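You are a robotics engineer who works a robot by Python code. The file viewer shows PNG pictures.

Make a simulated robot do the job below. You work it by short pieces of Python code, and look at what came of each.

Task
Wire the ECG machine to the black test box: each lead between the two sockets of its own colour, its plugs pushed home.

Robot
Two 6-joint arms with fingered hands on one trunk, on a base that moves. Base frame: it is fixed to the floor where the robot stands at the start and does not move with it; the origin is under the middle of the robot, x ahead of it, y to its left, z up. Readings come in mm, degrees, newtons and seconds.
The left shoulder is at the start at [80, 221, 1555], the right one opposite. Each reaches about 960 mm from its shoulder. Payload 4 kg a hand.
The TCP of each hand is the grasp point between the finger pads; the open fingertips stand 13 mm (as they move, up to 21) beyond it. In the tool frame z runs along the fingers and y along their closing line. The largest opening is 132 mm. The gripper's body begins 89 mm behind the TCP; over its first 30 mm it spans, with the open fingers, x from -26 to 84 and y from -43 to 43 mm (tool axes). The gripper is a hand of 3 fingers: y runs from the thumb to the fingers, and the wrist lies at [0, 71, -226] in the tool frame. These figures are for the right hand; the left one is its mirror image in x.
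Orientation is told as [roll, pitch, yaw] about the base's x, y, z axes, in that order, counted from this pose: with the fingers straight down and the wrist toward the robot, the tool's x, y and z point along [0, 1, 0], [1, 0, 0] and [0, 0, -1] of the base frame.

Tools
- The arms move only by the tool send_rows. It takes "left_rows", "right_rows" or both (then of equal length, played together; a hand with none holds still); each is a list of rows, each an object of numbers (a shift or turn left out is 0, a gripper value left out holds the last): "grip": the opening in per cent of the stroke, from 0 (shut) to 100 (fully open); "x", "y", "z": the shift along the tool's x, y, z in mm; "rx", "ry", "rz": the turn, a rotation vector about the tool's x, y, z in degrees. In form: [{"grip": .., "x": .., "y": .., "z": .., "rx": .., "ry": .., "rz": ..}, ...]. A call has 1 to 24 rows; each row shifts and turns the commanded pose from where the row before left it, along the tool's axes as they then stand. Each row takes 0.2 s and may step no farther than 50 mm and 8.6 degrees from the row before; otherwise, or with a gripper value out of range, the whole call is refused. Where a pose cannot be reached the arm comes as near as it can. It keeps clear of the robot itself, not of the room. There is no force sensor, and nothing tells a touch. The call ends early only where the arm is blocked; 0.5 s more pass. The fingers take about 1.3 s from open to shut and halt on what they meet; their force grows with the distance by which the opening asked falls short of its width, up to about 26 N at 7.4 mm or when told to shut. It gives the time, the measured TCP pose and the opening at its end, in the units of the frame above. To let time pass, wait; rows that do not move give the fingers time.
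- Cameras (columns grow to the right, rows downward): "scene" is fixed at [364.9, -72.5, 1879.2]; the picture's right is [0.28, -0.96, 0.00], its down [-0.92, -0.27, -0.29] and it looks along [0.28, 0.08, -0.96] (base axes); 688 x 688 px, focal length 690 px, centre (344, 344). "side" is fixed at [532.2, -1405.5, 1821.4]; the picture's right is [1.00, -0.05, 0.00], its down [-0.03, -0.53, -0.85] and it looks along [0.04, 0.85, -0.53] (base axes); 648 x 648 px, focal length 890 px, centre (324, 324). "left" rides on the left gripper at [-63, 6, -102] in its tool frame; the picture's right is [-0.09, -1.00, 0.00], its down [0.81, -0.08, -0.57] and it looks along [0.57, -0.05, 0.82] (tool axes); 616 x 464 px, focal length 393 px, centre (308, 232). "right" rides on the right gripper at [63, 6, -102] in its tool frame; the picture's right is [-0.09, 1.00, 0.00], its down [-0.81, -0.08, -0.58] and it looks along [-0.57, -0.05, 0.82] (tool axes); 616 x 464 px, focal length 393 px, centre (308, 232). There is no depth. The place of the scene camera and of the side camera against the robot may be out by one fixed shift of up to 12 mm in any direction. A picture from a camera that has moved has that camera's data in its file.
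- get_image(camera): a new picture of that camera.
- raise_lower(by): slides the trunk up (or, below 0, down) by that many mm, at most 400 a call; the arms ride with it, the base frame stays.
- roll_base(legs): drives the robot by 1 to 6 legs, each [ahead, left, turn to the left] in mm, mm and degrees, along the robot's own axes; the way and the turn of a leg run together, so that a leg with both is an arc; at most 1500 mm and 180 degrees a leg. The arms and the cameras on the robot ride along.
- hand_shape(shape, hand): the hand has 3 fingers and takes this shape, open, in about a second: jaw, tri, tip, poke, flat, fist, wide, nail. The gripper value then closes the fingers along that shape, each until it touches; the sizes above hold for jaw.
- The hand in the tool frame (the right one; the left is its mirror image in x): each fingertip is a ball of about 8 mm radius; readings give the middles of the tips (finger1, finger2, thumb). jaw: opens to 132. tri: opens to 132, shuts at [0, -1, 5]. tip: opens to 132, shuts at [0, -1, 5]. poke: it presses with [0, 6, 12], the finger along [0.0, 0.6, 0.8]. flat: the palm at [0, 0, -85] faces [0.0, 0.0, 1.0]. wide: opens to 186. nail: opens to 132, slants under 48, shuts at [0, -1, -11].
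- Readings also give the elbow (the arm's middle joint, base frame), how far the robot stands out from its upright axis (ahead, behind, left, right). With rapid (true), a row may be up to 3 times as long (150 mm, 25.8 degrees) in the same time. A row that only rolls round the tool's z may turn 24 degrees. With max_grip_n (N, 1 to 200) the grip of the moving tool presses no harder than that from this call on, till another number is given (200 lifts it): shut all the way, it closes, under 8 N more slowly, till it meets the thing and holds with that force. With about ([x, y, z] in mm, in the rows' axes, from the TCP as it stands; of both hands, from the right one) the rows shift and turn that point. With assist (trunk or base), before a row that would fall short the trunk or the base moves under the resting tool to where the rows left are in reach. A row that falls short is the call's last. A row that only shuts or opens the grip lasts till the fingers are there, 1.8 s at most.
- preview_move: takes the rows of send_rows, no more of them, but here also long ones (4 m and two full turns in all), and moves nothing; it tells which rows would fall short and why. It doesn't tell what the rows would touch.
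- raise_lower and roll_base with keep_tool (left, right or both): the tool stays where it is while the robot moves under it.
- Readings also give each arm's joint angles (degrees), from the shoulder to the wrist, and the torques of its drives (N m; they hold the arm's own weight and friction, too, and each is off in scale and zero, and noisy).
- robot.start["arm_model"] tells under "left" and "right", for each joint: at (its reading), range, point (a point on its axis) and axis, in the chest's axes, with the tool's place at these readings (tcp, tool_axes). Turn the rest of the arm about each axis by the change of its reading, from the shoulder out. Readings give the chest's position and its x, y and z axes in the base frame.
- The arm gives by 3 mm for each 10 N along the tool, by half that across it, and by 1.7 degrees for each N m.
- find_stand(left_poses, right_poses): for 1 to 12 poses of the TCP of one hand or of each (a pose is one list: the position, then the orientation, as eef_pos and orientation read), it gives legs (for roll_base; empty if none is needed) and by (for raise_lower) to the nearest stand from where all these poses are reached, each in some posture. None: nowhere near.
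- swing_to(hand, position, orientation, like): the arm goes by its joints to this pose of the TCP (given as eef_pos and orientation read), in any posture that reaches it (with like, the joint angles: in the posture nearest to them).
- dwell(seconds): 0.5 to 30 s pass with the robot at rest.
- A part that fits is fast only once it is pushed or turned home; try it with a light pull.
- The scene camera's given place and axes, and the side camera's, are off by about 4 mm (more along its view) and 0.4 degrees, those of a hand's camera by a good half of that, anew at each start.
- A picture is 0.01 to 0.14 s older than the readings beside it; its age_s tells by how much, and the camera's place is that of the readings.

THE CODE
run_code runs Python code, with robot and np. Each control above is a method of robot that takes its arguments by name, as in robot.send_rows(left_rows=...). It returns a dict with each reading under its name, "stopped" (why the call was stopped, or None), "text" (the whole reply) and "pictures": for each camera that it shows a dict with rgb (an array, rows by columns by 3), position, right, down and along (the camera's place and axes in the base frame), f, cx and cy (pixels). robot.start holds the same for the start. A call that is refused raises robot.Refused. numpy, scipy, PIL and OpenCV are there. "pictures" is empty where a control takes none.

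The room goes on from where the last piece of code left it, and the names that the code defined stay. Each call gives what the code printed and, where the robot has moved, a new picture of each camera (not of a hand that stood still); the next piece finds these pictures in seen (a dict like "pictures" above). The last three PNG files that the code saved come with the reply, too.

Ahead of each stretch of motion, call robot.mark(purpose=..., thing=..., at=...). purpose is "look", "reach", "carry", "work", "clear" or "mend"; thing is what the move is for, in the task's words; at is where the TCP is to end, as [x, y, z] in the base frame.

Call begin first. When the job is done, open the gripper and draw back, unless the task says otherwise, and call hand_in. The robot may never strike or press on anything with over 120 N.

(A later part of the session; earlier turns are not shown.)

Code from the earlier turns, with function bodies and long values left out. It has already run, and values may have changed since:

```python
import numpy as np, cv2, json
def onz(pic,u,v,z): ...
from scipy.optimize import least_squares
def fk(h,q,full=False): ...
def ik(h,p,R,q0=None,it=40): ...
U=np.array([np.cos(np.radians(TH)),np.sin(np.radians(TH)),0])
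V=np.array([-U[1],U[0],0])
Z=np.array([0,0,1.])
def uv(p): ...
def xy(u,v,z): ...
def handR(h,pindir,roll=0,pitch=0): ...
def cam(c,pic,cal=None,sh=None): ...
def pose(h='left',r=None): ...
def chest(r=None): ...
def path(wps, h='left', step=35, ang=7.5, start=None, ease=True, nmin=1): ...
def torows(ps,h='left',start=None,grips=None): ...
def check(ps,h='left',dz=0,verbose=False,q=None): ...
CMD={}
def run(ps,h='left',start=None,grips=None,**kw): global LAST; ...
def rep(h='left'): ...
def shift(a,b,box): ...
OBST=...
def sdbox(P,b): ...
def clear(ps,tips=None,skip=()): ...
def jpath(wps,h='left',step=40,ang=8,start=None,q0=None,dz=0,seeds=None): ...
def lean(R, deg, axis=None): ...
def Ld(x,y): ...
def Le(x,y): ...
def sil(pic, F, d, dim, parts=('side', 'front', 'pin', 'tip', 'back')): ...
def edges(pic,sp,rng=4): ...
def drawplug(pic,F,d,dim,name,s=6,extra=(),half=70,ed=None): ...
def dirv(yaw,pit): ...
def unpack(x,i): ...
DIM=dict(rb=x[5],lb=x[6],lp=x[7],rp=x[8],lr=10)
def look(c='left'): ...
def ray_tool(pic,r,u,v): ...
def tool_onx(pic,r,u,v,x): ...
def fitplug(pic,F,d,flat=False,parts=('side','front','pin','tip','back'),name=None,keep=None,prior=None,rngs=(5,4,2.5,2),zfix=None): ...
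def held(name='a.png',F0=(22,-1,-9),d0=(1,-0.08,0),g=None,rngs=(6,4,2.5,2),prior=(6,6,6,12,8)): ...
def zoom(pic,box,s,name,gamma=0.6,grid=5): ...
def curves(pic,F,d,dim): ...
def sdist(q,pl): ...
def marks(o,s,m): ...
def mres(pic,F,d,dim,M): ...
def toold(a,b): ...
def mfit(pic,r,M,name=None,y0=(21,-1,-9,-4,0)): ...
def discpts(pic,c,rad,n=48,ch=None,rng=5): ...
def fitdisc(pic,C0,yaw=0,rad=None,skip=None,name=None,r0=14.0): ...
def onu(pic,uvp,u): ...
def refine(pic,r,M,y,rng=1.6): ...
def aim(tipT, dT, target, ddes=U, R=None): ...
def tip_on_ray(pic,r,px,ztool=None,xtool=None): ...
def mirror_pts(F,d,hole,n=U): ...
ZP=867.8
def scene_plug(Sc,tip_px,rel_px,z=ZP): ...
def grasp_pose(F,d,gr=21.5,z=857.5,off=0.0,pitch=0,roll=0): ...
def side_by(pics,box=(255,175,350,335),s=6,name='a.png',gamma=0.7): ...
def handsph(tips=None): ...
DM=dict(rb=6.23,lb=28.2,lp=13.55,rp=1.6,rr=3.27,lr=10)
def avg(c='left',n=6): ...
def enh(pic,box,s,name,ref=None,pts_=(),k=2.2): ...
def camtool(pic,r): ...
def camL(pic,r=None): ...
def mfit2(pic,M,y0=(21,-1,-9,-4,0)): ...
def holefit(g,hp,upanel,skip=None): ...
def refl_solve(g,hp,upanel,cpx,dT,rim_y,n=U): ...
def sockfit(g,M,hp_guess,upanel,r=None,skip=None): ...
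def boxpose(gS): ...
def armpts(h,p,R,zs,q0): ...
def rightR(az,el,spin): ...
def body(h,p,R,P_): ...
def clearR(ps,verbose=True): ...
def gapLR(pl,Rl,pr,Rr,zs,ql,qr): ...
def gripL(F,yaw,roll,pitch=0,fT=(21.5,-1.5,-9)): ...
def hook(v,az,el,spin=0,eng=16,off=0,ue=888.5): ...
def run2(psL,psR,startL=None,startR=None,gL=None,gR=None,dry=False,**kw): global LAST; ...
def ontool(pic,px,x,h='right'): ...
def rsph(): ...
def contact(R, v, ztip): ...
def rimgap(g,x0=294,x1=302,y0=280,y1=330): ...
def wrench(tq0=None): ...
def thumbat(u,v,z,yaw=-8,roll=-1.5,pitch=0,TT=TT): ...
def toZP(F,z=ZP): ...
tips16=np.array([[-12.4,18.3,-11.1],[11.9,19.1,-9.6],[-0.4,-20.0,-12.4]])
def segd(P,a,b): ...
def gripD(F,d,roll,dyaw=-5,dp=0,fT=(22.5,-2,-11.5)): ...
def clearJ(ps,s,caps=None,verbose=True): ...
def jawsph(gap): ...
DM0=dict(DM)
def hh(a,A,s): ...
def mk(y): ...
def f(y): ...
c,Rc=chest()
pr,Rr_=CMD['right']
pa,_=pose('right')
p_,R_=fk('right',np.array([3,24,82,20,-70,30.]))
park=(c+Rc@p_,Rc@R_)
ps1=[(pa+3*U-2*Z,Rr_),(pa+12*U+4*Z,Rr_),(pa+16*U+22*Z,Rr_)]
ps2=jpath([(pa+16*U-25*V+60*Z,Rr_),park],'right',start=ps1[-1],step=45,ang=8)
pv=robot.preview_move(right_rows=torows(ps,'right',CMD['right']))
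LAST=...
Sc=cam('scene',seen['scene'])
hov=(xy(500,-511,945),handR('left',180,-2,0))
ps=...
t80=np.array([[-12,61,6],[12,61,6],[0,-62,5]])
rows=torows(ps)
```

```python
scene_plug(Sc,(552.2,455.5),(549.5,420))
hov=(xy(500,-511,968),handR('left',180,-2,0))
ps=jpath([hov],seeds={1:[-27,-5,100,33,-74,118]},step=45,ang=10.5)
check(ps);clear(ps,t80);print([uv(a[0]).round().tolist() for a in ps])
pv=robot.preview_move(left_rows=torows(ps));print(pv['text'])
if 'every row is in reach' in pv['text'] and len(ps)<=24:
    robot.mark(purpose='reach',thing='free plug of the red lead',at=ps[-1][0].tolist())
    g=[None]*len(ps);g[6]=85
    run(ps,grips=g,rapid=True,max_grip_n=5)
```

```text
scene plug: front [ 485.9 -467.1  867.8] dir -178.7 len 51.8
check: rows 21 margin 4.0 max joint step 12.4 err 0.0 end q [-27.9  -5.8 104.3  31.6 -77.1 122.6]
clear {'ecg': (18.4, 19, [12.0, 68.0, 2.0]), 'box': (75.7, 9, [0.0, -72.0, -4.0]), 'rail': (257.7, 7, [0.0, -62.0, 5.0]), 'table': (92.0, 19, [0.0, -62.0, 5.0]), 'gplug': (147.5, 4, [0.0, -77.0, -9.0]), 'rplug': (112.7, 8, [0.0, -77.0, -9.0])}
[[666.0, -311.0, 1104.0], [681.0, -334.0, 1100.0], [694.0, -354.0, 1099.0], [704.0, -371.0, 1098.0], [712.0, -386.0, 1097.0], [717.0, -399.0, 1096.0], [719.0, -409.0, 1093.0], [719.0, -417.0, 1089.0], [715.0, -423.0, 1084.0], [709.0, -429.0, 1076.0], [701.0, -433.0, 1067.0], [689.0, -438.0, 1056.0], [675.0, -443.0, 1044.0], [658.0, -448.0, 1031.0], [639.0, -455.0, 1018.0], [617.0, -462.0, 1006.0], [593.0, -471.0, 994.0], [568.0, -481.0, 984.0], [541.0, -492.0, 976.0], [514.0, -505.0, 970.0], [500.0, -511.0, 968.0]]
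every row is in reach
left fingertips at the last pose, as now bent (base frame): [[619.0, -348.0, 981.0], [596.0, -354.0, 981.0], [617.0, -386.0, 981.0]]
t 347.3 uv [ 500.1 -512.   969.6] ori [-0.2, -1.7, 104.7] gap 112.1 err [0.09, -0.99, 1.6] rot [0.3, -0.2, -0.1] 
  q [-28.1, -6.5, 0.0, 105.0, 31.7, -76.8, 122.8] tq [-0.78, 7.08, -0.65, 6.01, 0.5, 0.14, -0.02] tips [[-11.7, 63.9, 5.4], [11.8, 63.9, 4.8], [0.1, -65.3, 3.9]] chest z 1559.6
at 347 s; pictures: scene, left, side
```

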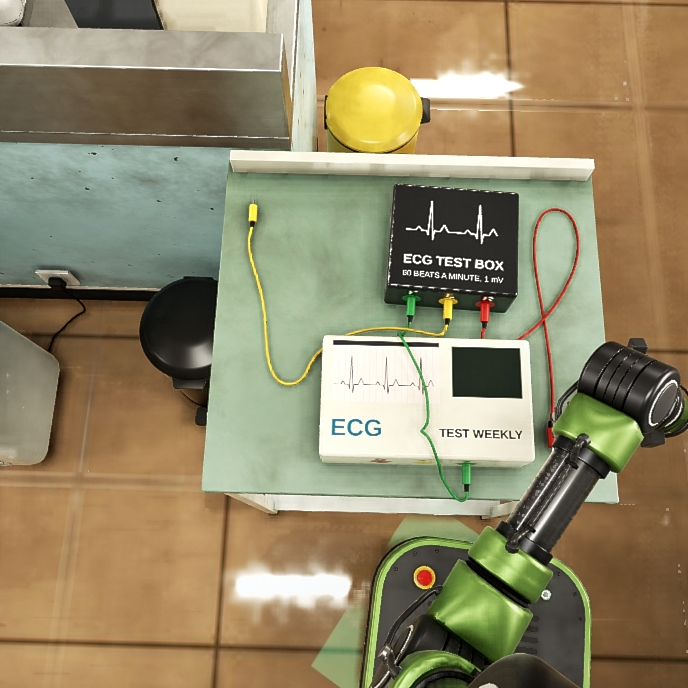

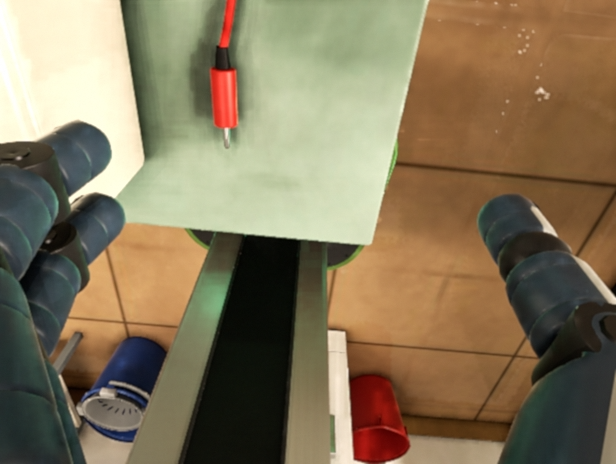

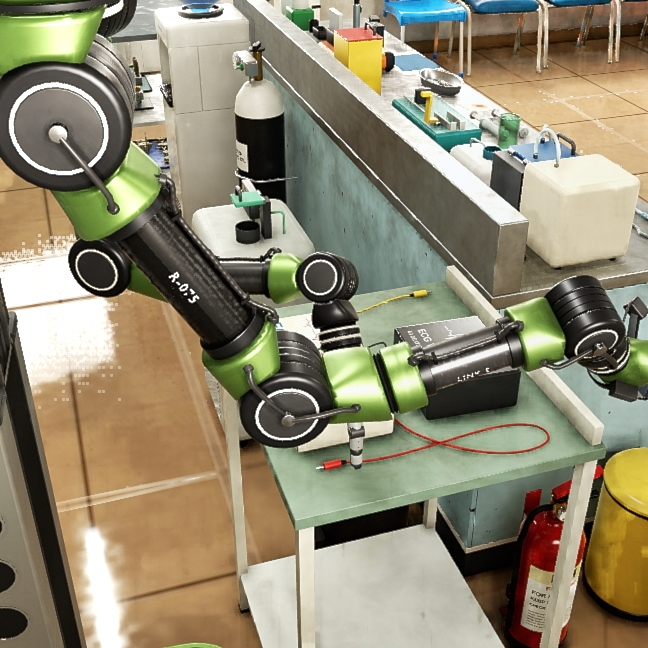

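```python
g=seen['left'];Lc=camL(g)
F,d=fitplug(Lc,xy(486,-467.5,ZP),dirv(181,0),flat=True,zfix=ZP,name='a.png')
for px in((143,160),(137,100),(128,30)): print('ecg foot',uv(onz(Lc,*px,861.5)))
print('table corner',uv(onz(Lc,372,243,861.5)))
for px,x in(((22,153),-22),((5,150),-22),((60,235),2),((45,240),2),((590,312),-10)): print(ontool(Lc,px,x,'left'))
```

```text
plug [ 485.9 -469.   867.6 -177.2   -0.2] rms 1.59
ecg foot [ 456.8 -419.2  861.5]
ecg foot [ 491.6 -421.   861.5]
ecg foot [ 525.1 -421.7  861.5]
table corner [ 413.6 -561.6  861.5]
[-22.   61.3 -21.3]
[-22.   65.2 -20.5]
[  2.   61.2 -18. ]
[  2.   63.6 -20.5]
[-10.  -57.5 -45.2]
at 347 s; pictures: a.png
```

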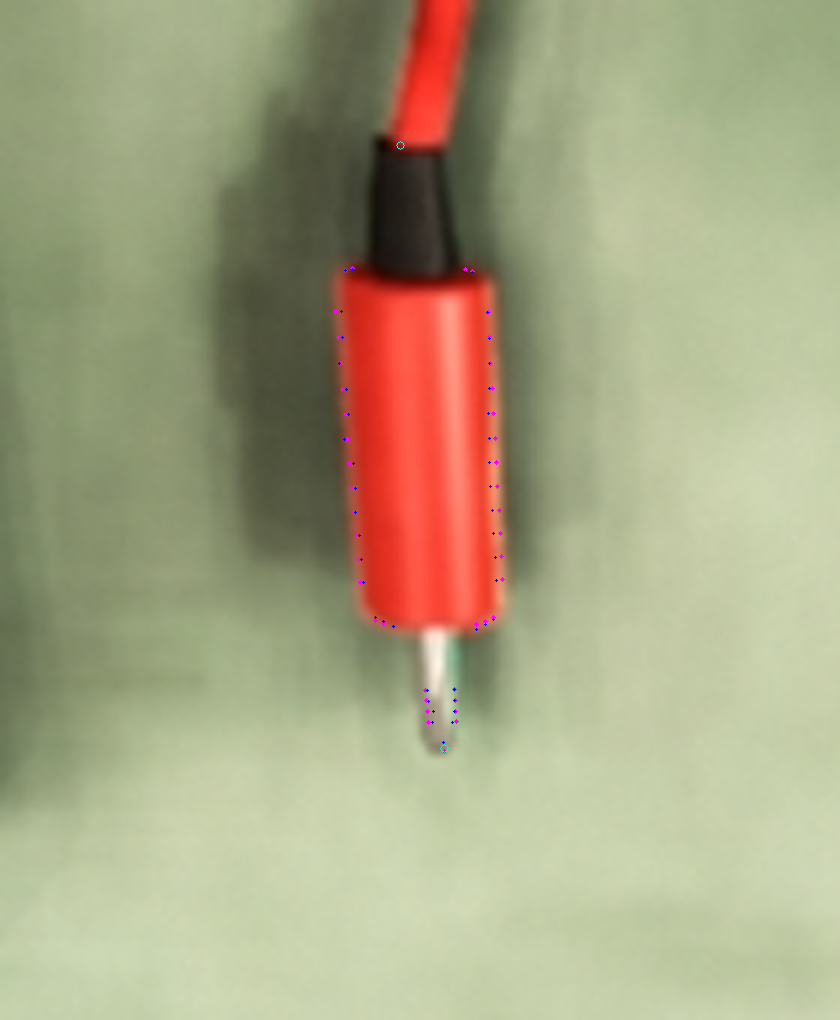

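```python
Rs=handR('left',181,0.5,0)
ps1=path([(xy(500,-514,900),Rs),(xy(500,-514,876),Rs)],start=CMD['left'],step=25)
ps2=path([(xy(500,-547,876),Rs)],start=ps1[-1],step=9)
Rg=handR('left',181,-4,0)
ps3=[(xy(500,-545,884),Rs),(xy(500,-541,892),Rs)]+path([(xy(502,-497,890),Rg)],start=(xy(500,-541,892),Rs),step=10)
ps=ps1+ps2+ps3;print(len(ps1),len(ps2),len(ps3));check(ps)
pv=robot.preview_move(left_rows=torows(ps,start=CMD['left']));print(pv['text'])
if 'every row is in reach' in pv['text']:
    robot.mark(purpose='work',thing='free plug of the red lead (nudge it clear of the ECG machine)',at=ps2[-1][0].tolist())
    g=[None]*len(ps);g[len(ps1)+len(ps2)+1]=16
    run(ps,start=CMD['left'],grips=g)
```

```text
5 5 8
check: rows 18 margin 39.8 max joint step 4.4 err 0.0 end q [-26.9  -5.3  91.1  32.  -67.3 116.2]
every row is in reach
left fingertips at the last pose, as now bent (base frame): [[606.0, -289.0, 891.0], [582.0, -295.0, 890.0], [629.0, -416.0, 883.0]]
t 351.6 uv [ 501.9 -495.1  891.1] ori [-0.1, -3.7, 105.5] gap 23.6 err [-0.09, 1.9, 1.1] rot [0.3, -0.11, 0.1] 
  q [-26.7, -6.1, 0.0, 91.9, 32.3, -67.1, 115.7] tq [-1.19, 8.17, -0.76, 6.02, 0.35, -0.1, 0.06] tips [[-11.7, 19.1, -11.5], [11.6, 17.4, -13.3], [-0.6, -18.6, -13.8]] chest z 1559.6
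at 352 s; pictures: scene, left, side
```

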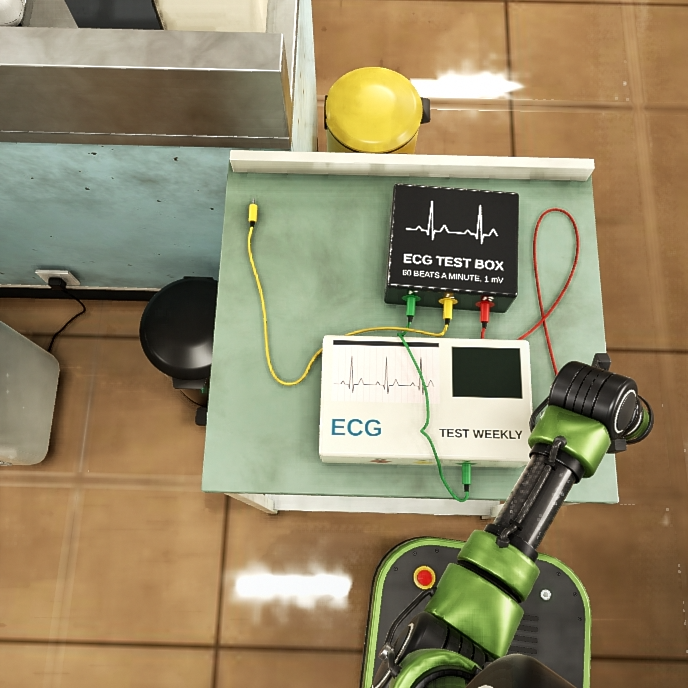

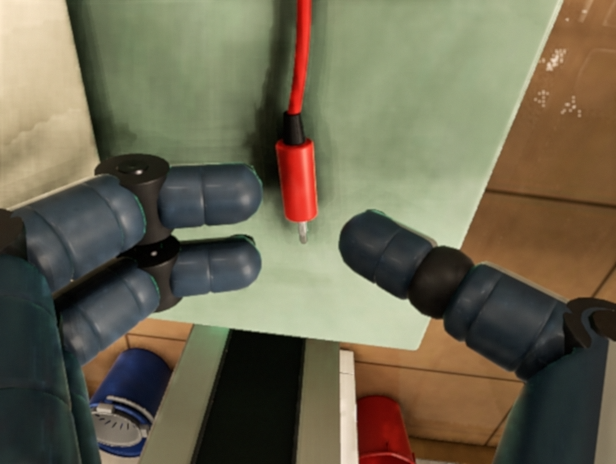

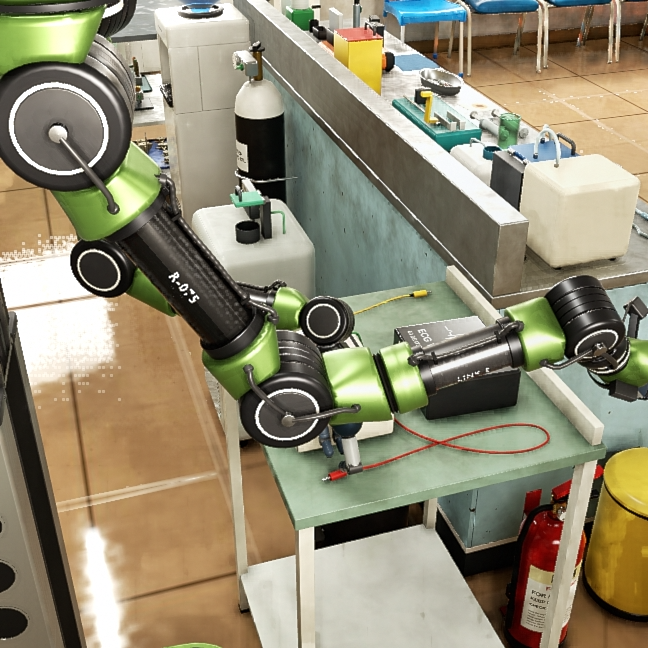

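```python
LAST=robot.dwell(seconds=0.5) if False else LAST
g=look();Lc=camL(g)
print(uv(onz(Lc,304,242,ZP)),uv(onz(Lc,292,113,ZP)))
t_=onz(Lc,304,242,ZP);r_=onz(Lc,292,113,ZP);d0=(t_-r_)/np.linalg.norm(t_-r_)
F,d=fitplug(Lc,(t_+r_)/2+12.2*d0,d0,flat=True,zfix=ZP,name='a.png')
pg,Rg=gripD(F,d,-4,dyaw=-3,dp=-1,fT=(16,-1.3,-10));print(uv(pg));clear([(pg,Rg)],tips16)
for px in((96,160),(72,20)): print('ecg foot',uv(onz(Lc,*px,861.5)))
```

```text
[ 473.2 -497.5  867.8] [ 523.  -488.5  867.8]
plug [ 486.4 -494.7  867.6 -168.7   -1.5] rms 1.47
[ 502.4 -490.4  858.4]
clear {'ecg': (4.6, 0, [-12.0, 54.0, -47.0]), 'box': (124.6, 0, [-68.0, 6.0, -106.0]), 'rail': (341.7, 0, [-68.0, 6.0, -106.0]), 'table': (-0.6, 0, [12.0, 19.0, -10.0]), 'gplug': (226.8, 0, [-68.0, 6.0, -106.0]), 'rplug': (144.1, 0, [-68.0, 6.0, -106.0])}
ecg foot [ 493.9 -417.3  861.5]
ecg foot [ 540.3 -419.2  861.5]
at 352 s; pictures: a.png
```

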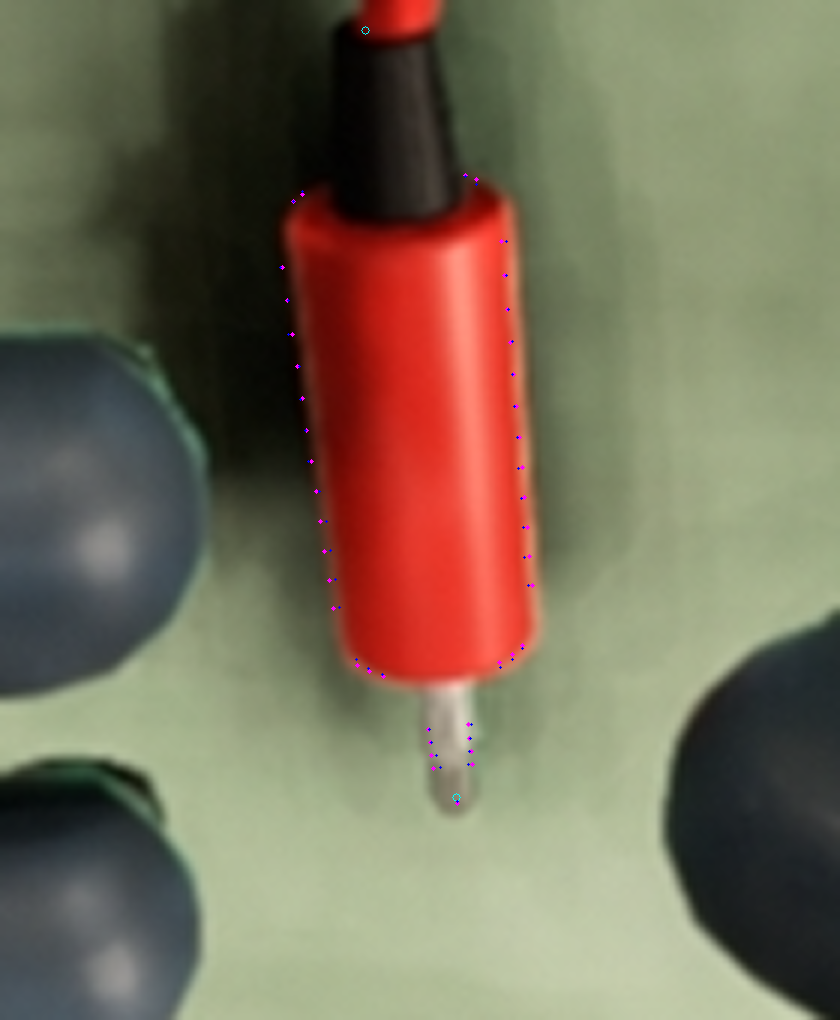

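```python
d=dirv(-169.2,0);F[2]=ZP
pg,Rg=gripD(F,d,-4,dyaw=-3,dp=-1,fT=(16,-1.3,-10));pg[2]=856.2;print(uv(pg))
ps=path([(pg+16*Z,Rg),(pg,Rg)],step=9,ang=5);check(ps);clear(ps,tips16)
robot.mark(purpose='reach',thing='free plug of the red lead',at=pg.tolist())
run(ps)
g=look();Lc=camL(g);p,R=pose()
F2,d2=fitplug(Lc,F,d,flat=True,zfix=ZP,name='a.png',keep=lambda q,k:not(q[0]<262 or q[0]>338));print('front in tool',R.T@(F2-p),'dir',R.T@d2)
```

```text
[ 502.2 -490.6  856.2]
check: rows 5 margin 49.0 max joint step 3.1 err 0.0 end q [-27.1  -5.7  85.7  31.  -58.2 119.1]
clear {'ecg': (4.6, 4, [-12.0, 54.0, -47.0]), 'box': (121.8, 4, [-68.0, 6.0, -106.0]), 'rail': (338.5, 4, [-68.0, 6.0, -106.0]), 'table': (-2.4, 4, [12.0, 19.0, -10.0]), 'gplug': (224.9, 4, [-68.0, 6.0, -106.0]), 'rplug': (141.0, 4, [-68.0, 6.0, -106.0])}
t 353.3 uv [ 501.6 -492.3  858.1] ori [-1.0, -3.8, 112.7] gap 21.8 err [-0.56, -1.77, 1.9] rot [0.24, -0.19, -0.24] 
  q [-27.6, -6.5, 0.0, 86.6, 30.8, -57.7, 119.7] tq [-0.65, 4.43, -0.85, 3.12, -0.22, -0.18, -0.14] tips [[-12.2, 18.3, -10.6], [11.9, 17.9, -10.9], [0.0, -18.0, -13.6]] chest z 1560.0
plug [ 488.6 -495.4  867.7 -168.7   -2.8] rms 1.79
front in tool [13.1 -0.6 -9.9] dir [ 1.  -0.1  0. ]
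at 353 s; pictures: scene, left, side, a.png
```

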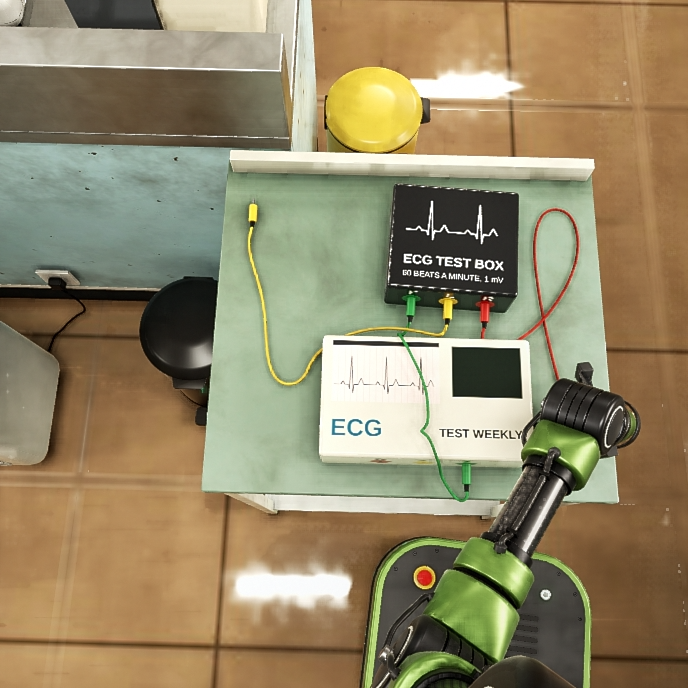

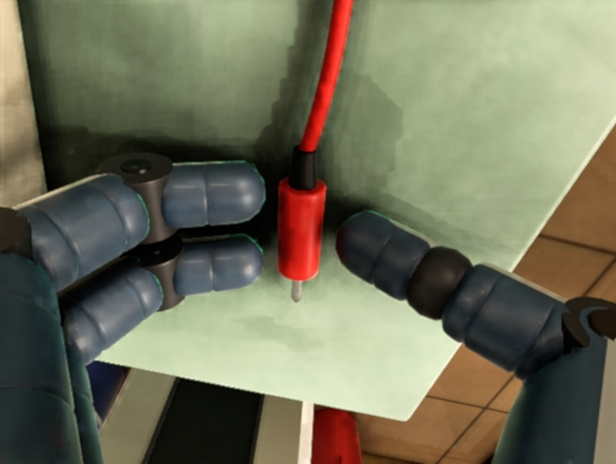

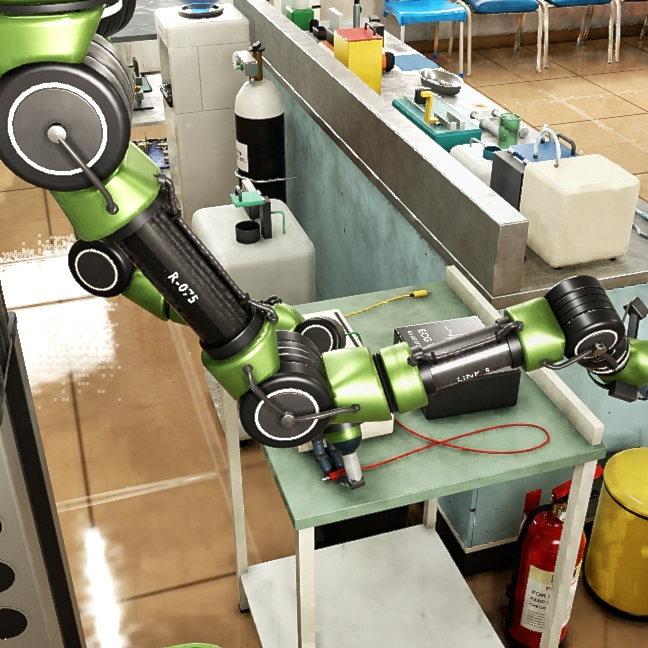

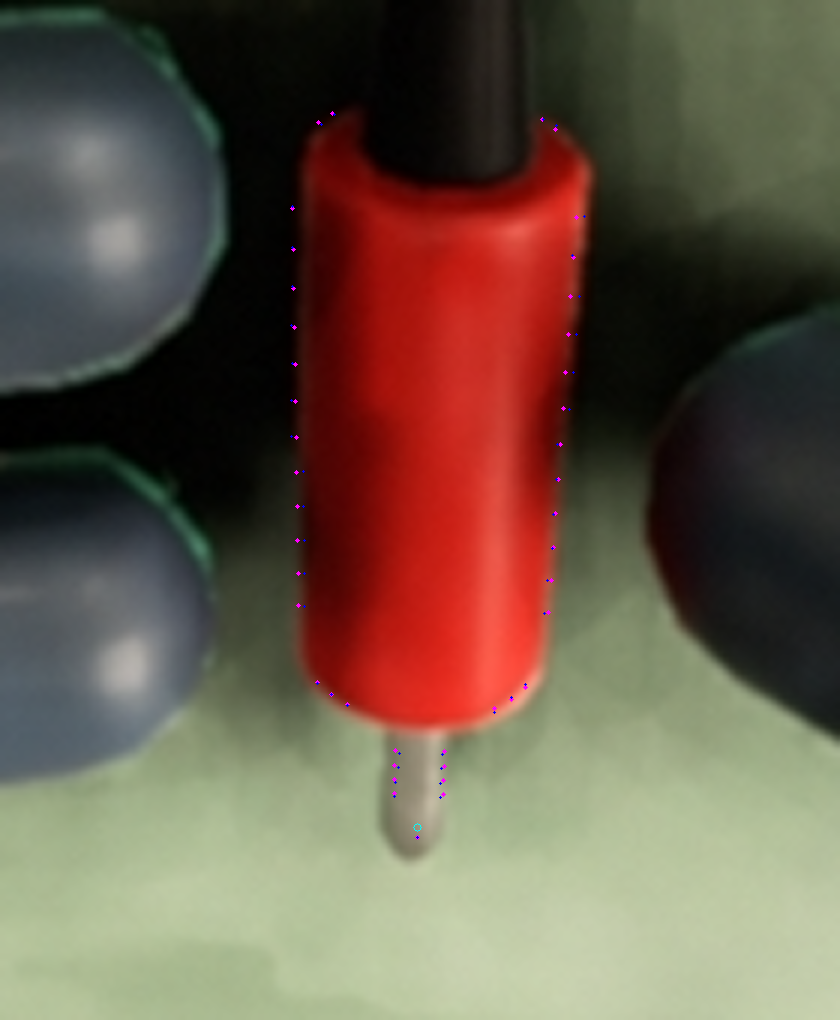

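```python
print(DM,DM0,DIM)
ga=avg('left',4);ga['rgb']=ga['rgb'].astype(np.uint8)
zoom(ga,(265,165,340,315),8,'a.png',gamma=0.6)
```

```text
{'rb': 6.33, 'lb': 28.2, 'lp': 13.55, 'rp': 1.6, 'rr': 3.27, 'lr': 10} {'rb': 6.23, 'lb': 28.2, 'lp': 13.55, 'rp': 1.6, 'rr': 3.27, 'lr': 10} {'rb': np.float64(6.124716440784555), 'lb': np.float64(27.4918817511387), 'lp': np.float64(13.096207849625568), 'rp': np.float64(1.27490637249373), 'lr': 10}
at 353 s; pictures: a.png
```

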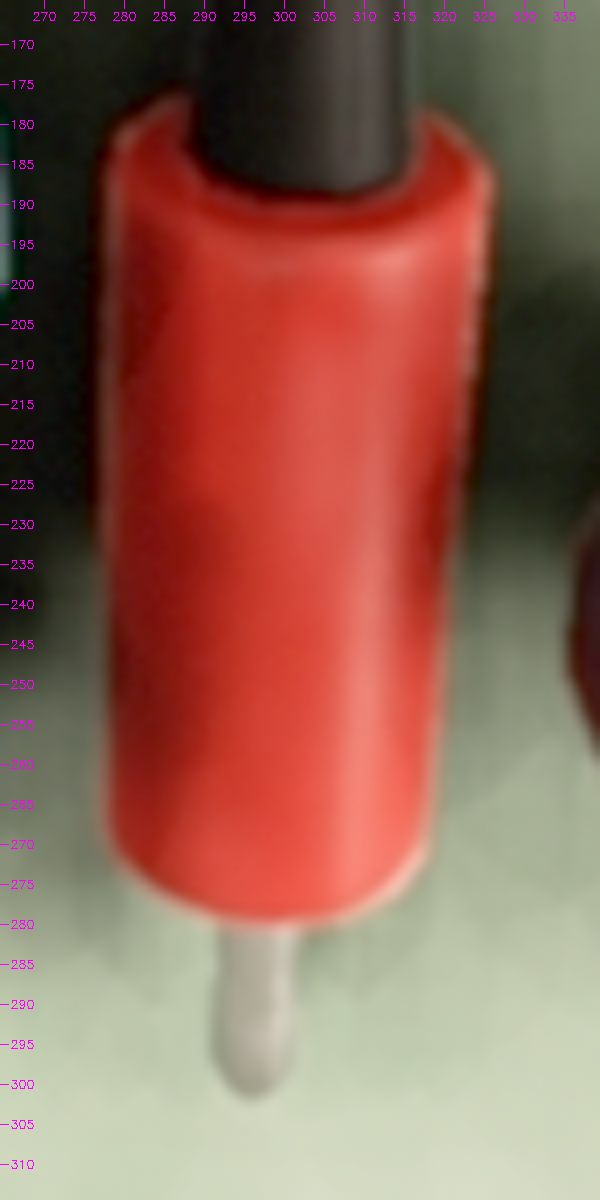

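```python
DM['rb']=6.23
M=marks((265,165),8,{'L':[(103,300),(102,500),(103,700),(104,800)],'R':[(491,260),(473,450),(452,640),(434,810)],'front':[(150,890),(215,917),(280,924),(350,914),(405,882)],'back':[(135,122),(165,102),(460,127),(485,160)],'rel':[(215,182),(300,200),(370,193)],'pL':[(216,970),(212,1030)],'pR':[(298,970),(295,1030)],'tip':[(250,1101),(222,1082),(282,1082)]})
y,cpx=mfit2(ga,M,(15,-1,-10,-3,0))
Lc=camL(ga);p,R=pose()
for zt in(-9,-10,-11):
    o=least_squares(lambda w:mres(Lc,p+R@np.array([w[0],w[1],zt]),R@toold(w[2],-1),DM,M),[15,-1,-3]);print(zt,o.x,np.sqrt(np.mean(o.fun**2)))
```

```text
front(tool) yaw pitchdown [14.3 -0.6 -9.4 -2.1 -0.5] rms 0.34 | pin centre uv [ 475.7 -497.6  867.1] px [296.1 296.4] dir yaw -169.8 up -0.6
-9 [14.7 -0.6 -2.1] 0.37096656175629467
-10 [14.  -0.6 -2.2] 0.4778499418734006
-11 [13.3 -0.5 -2.2] 0.8105873540285754
at 353 s; pictures: none, as the robot has not moved
```

```python
pc,Rc_=CMD['left']
robot.mark(purpose='reach',thing='free plug of the red lead',at=(pc-1.6*Rc_[:,0]).tolist())
run([(pc-1.0*Rc_[:,0]+2*Z,Rc_),(pc-1.7*Rc_[:,0]+2*Z,Rc_),(pc-1.7*Rc_[:,0]+0.2*Z,Rc_)],start=CMD['left'])
g0=look()
LAST=robot.send_rows(left_rows=[{'grip':0}],max_grip_n=5);rep()
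g1=look()
if LAST['left_finger_gap']>=8.6:
    pc,Rc_=CMD['left']
    robot.mark(purpose='carry',thing='free plug of the red lead',at=(pc+22*Z).tolist())
    run([(pc+3*Z,Rc_),(pc+7*Z,Rc_),(pc+13*Z,Rc_),(pc+22*Z,Rc_)],start=CMD['left'],max_grip_n=9)
g2=look()
side_by([g0,g1,g2],box=(255,150,350,320),s=4,name='a.png')
```

```text
t 354.2 uv [ 502.9 -491.8  859.4] ori [-0.9, -3.7, 112.7] gap 20.3 err [-0.97, -1.5, 2.98] rot [0.34, -0.09, -0.24] 
  q [-27.1, -6.3, 0.0, 86.7, 31.0, -58.2, 119.4] tq [-0.35, 6.53, -0.83, 3.02, -0.37, 0.44, -0.25] tips [[-12.2, 18.3, -10.6], [11.9, 17.9, -10.9], [-0.2, -19.4, -11.2]] chest z 1562.0
t 355.5 uv [ 504.  -490.9  856.9] ori [-0.9, -4.0, 112.9] gap 10.0 err [0.2, -0.57, 0.48] rot [0.04, -0.08, -0.44] 
  q [-27.1, -6.2, 0.0, 86.3, 30.8, -57.9, 119.4] tq [-1.09, 5.18, -0.77, 4.16, 0.03, -0.3, 0.08] tips [[-12.1, 12.4, -11.1], [11.7, 11.1, -11.0], [0.7, -13.1, -13.8]] chest z 1561.3
t 357.0 uv [ 503.2 -491.   877.9] ori [-0.9, -4.1, 112.8] gap 8.3 err [-0.65, -0.66, -0.52] rot [-0.06, -0.08, -0.34] 
  q [-27.4, -6.9, 0.0, 90.6, 29.6, -60.9, 121.6] tq [-1.37, 7.5, -0.44, 6.08, 0.37, -0.06, 0.07] tips [[-12.1, 12.4, -11.1], [11.7, 11.1, -11.0], [0.3, -11.6, -13.0]] chest z 1561.3
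at 357 s; pictures: scene, left, side, a.png
```

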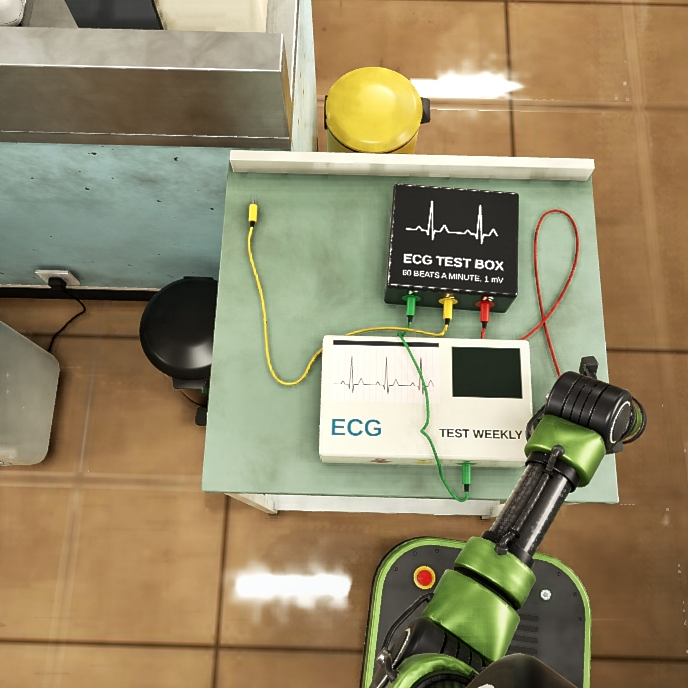

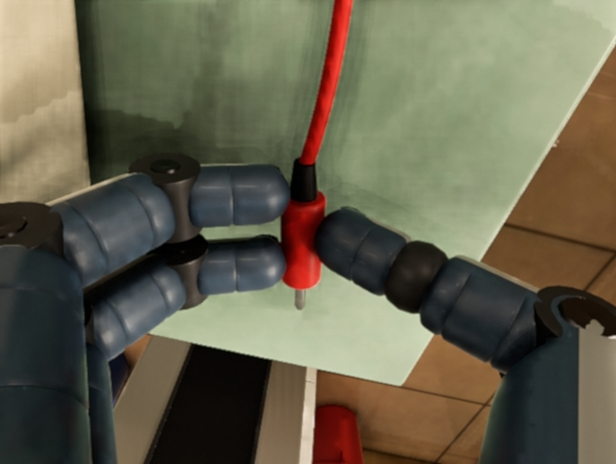

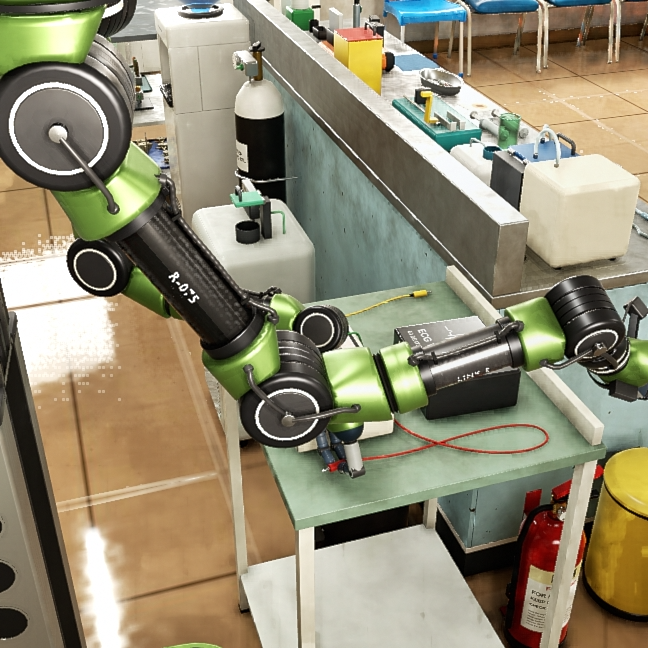

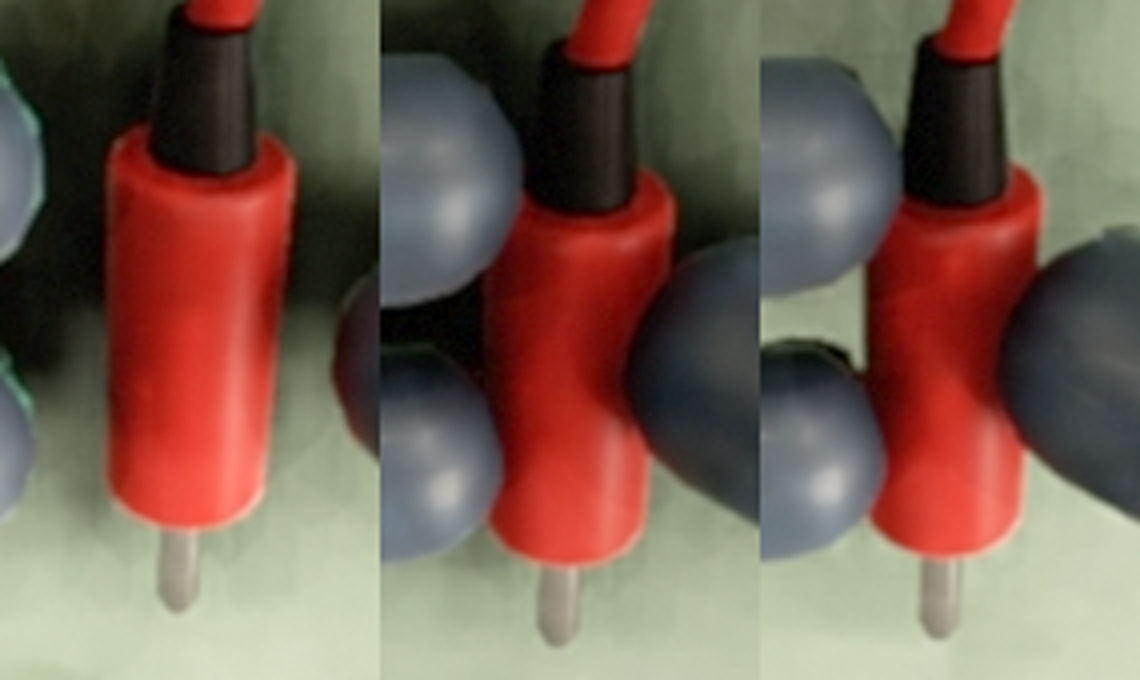

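```python
g3=seen['left']
M=marks((255,150),4,{'L':[(866-760,300),(868-760,350)],'R':[(1044-760,210),(1040-760,250),(1024-760,470),(1022-760,510)],'front':[(885-760,532),(915-760,551),(950-760,556),(985-760,548),(1010-760,530)],'back':[(1020-760,168),(1037-760,184)],'rel':[(920-760,202),(955-760,210),(990-760,205)],'pL':[(920-760,580),(920-760,610)],'pR':[(961-760,580),(959-760,610)],'tip':[(939-760,641)]})
y,cpx=mfit2(g2,M,(17,-1,-9,-3,0))
print(shift(g2,g3,(280,255,322,320)))
```

```text
front(tool) yaw pitchdown [21.  -1.9 -5.8 -3.1 -3.5] rms 0.31 | pin centre uv [ 470.9 -498.6  883.7] px [299.3 304.7] dir yaw -168.6 up 2.4
([-0.009999999776482582, -0.0], 1.0)
at 357 s; pictures: none, as the robot has not moved
```

```python
pc,Rc_=CMD['left']
W=[(xy(502,-490,950),handR('left',186,-4,0)),(xy(520,-430,1035),handR('left',145,-22,0)),(xy(540,-310,1060),handR('left',90,-38,0)),(xy(505,-185,1055),handR('left',35,-22,0)),(xy(445,-130,1035),handR('left',0,-6,0))]
ps=path(W,start=CMD['left'],step=35,ang=8.3)
w,e,q=check(ps,verbose=True);clear(ps,tips16)
```

```text
[ 503.1 -490.3  895.8] [-26.7  -6.9  93.3  29.6 -64.3 122.1] 0.0 49.9
[ 502.2 -490.2  930.5] [-26.5  -7.4  99.7  28.9 -70.1 124.3] 0.0 44.9
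[ 502.2 -489.2  960. ] [-26.8  -6.8 104.2  28.1 -77.  123.8] 0.0 38.0
[ 504.3 -483.   981. ] [-27.4  -5.5 106.8  26.7 -84.8 119.5] 0.0 30.2
[ 507.8 -472.3  999.5] [-27.4  -4.4 109.1  25.4 -92.3 114.3] 0.0 22.7
[ 512.1 -458.6 1015.1] [-27.   -3.7 111.1  23.9 -99.3 108.2] 0.0 15.7
[ 516.4 -443.8 1027.1] [ -26.7   -3.3  112.7   21.9 -105.5  101.4] 0.0 9.5
[ 520.1 -429.6 1035.2] [ -26.5   -3.3  114.1   19.2 -110.5   94.1] 0.0 4.5
[ 523.5 -415.2 1041. ] [ -25.5   -5.1  116.7   17.  -113.    84.7] 0.0 2.0
[ 527.3 -399.  1046.3] [ -23.8   -7.1  119.4   14.5 -115.1   74.4] 0.0 -0.1
[ 531.1 -381.6 1050.9] [ -21.5   -9.3  122.    11.7 -116.4   63.1] 0.0 -1.4
[ 534.6 -363.4 1054.8] [ -18.6  -11.7  124.4    8.6 -117.    51.1] 0.0 -2.0
[ 537.5 -344.8 1057.7] [ -15.   -14.1  126.6    5.6 -116.6   38.2] 0.0 -1.6
[ 539.4 -326.3 1059.4] [ -10.7  -16.6  128.4    2.7 -115.1   24.8] 0.0 -0.1
[ 540.  -308.3 1060. ] [  -5.6  -18.7  129.7    0.4 -113.2   11. ] 0.0 1.8
[ 538.7 -290.  1059.9] [   0.2  -18.   129.6   -1.4 -116.1   -3.5] 0.0 -1.1
[ 535.6 -270.9 1059.5] [   5.7  -17.   129.3   -3.9 -118.3  -18. ] 0.0 -3.3
[ 531.  -251.5 1058.9] [  10.7  -15.8  128.7   -7.  -119.8  -32.3] 0.0 -4.8
[ 525.2 -232.5 1058.1] [  15.1  -14.5  127.8  -10.5 -120.4  -46.2] 0.0 -5.4
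[ 518.5 -214.4 1057.2] [  18.7  -13.2  126.9  -13.9 -120.2  -59.4] 0.0 -5.2
[ 511.3 -197.6 1056. ] [  21.6  -11.9  125.8  -17.1 -119.3  -71.7] 0.0 -4.3
[ 503.8 -182.8 1054.8] [  23.5  -11.   125.   -20.2 -117.7  -82.6] 0.0 -2.7
[ 494.3 -169.3 1052.3] [  23.9  -11.7  125.3  -24.  -114.   -91.3] 0.0 1.0
[ 482.2 -156.7 1048.4] [  24.3  -13.3  125.8  -27.1 -109.4  -99.2] 0.0 5.6
[ 468.3 -145.2 1043.4] [  24.7  -15.5  126.6  -29.5 -104.1 -106.3] 0.0 10.9
[ 452.9 -134.8 1037.9] [  25.1  -18.3  127.6  -31.3  -98.  -112.9] 0.0 17.0
[ 445. -130. 1035.] [  25.3  -19.9  128.1  -32.   -94.7 -115.9] 0.0 18.9
check: rows 27 margin -5.4 max joint step 14.5 err 0.0 end q [  25.3  -19.9  128.1  -32.   -94.7 -115.9]
clear {'ecg': (4.3, 0, [-12.0, 54.0, -47.0]), 'box': (132.2, 0, [-68.0, 6.0, -106.0]), 'rail': (345.8, 0, [-68.0, 6.0, -106.0]), 'table': (37.2, 0, [12.0, 19.0, -10.0]), 'gplug': (206.5, 15, [12.0, 19.0, -10.0]), 'rplug': (157.9, 0, [-68.0, 6.0, -106.0])}
at 357 s; pictures: none, as the robot has not moved
```

```python
W=[(xy(502,-490,950),handR('left',186,-5,0)),(xy(520,-430,1030),handR('left',145,-29,0)),(xy(540,-310,1055),handR('left',90,-48,0)),(xy(505,-185,1050),handR('left',35,-32,0)),(xy(440,-135,1030),handR('left',0,-8,0))]
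ps=path(W,start=CMD['left'],step=38,ang=10)
w,e,q=check(ps);clear(ps,tips16)
pv=robot.preview_move(left_rows=torows(ps,start=CMD['left'])[:24]);print(pv['text'])
if w>2 and len(ps)<=24 and 'every row is in reach' in pv['text']:
    robot.mark(purpose='carry',thing='free plug of the red lead',at=ps[-1][0].tolist())
    run(ps,start=CMD['left'],rapid=True)
```

```text
check: rows 24 margin 2.3 max joint step 18.8 err 0.0 end q [  26.4  -20.7  128.   -29.9  -94.4 -116.3]
clear {'ecg': (4.5, 0, [-12.0, 54.0, -47.0]), 'box': (132.8, 0, [-68.0, 6.0, -106.0]), 'rail': (346.1, 0, [-68.0, 6.0, -106.0]), 'table': (38.3, 0, [12.0, 19.0, -10.0]), 'gplug': (205.8, 14, [12.0, 19.0, -10.0]), 'rplug': (158.7, 0, [-68.0, 6.0, -106.0])}
every row is in reach
left fingertips at the last pose, as now bent (base frame): [[451.0, -34.0, 1043.0], [474.0, -27.0, 1042.0], [456.0, -8.0, 1041.0]]
t 363.3 uv [ 440.8 -138.1 1030.2] ori [0.0, -8.0, -75.2] gap 6.5 err [0.83, -3.08, 0.2] rot [-0.0, 0.03, -0.2] 
  q [26.0, -21.3, 0.0, 128.6, -30.0, -94.6, -115.8] tq [-1.09, 3.15, -0.73, 6.14, -0.28, -0.13, -0.04] tips [[-12.2, 11.0, -11.3], [11.7, 11.1, -11.0], [0.3, -11.6, -13.0]] chest z 1560.3
at 363 s; pictures: scene, left, side
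```

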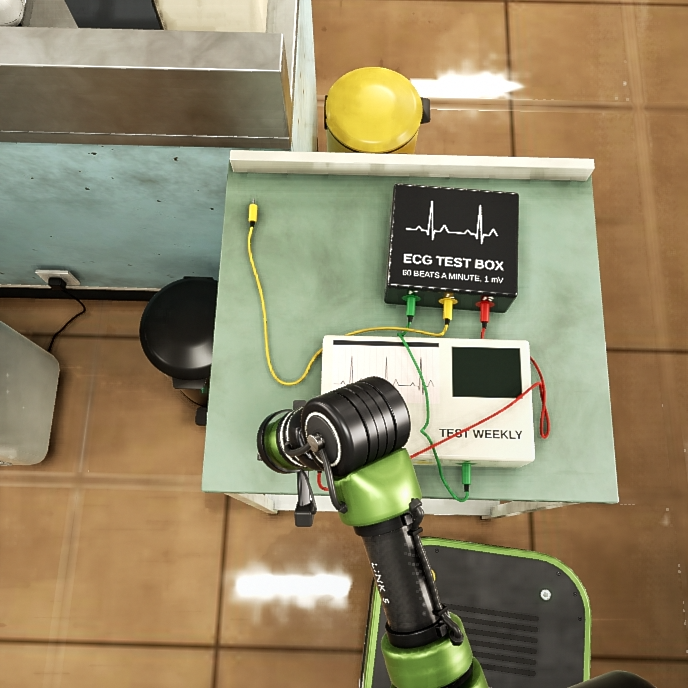

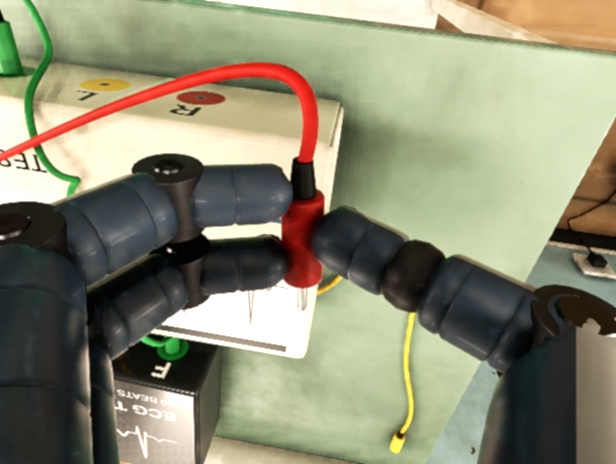

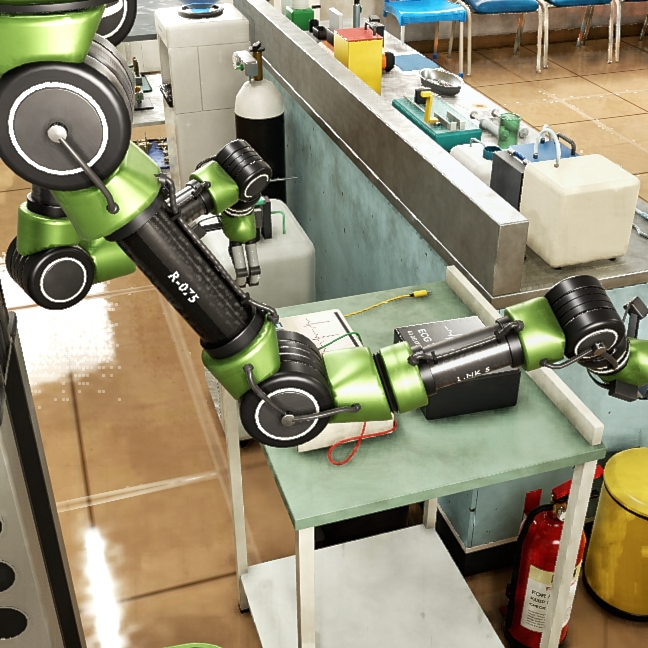

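```python
g=seen['left'];Lc=camL(g);gHi=Lc
HR=onu(Lc,(201.5,98),453);HY=onu(Lc,(104.5,85),453);print(uv(HR),uv(HY))
side_by([g2,g],box=(255,150,350,320),s=4,name='b.png')
dT=toold(-1,-1);cT=np.array([18.5,-1.2,-8])+11.95*dT
H0=xy(453,-217.5,900)
pa,Ra=aim(cT,dT,H0-17*U+1*Z,U,handR('left',-1,-4,0));print(uv(pa))
W=[(xy(398,-170,990),handR('left',-1,-5,0)),(xy(385,-210,930),Ra),(pa,Ra)]
ps=path(W,start=CMD['left'],step=25,ang=6)
w,e,q=check(ps);clear(ps,LAST['left_fingertips'])
pv=robot.preview_move(left_rows=torows(ps,start=CMD['left']));print(pv['text'])
if w>2 and 'every row is in reach' in pv['text']:
    robot.mark(purpose='carry',thing='free plug of the red lead',at=ps[-1][0].tolist())
    run(ps,start=CMD['left'])
    g4=look();enh(g4,(255,270,345,370),9,'a.png')
```

```text
[ 453.  -215.4  905.6] [ 453.  -274.   907.4]
[ 405.4 -218.9  893.4]
check: rows 9 margin 18.2 max joint step 5.6 err 0.0 end q [  1.3 -27.3 109.  -35.9 -86.2 -82.8]
clear {'ecg': (25.4, 8, [12.0, 48.0, -47.0]), 'box': (230.3, 8, [48.0, 0.0, -120.0]), 'rail': (463.7, 8, [48.0, 0.0, -120.0]), 'table': (35.6, 8, [12.0, 11.0, -11.0]), 'gplug': (237.4, 8, [48.0, 0.0, -120.0]), 'rplug': (274.0, 8, [12.0, 48.0, -47.0])}
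left hand would fall short: row 2, 3, 4, 5, 6, 7 (row 2: the arm would meet the robot's body; short by 12.0 mm and 1.0 degrees; another posture of the arm reaches the last pose; with assist the robot looks for a place from which the rows are in reach)
left fingertips at the last pose, as now bent (base frame): [[439.0, -124.0, 905.0], [462.0, -118.0, 905.0], [445.0, -99.0, 906.0]]
at 363 s; pictures: scene, side, b.png
```

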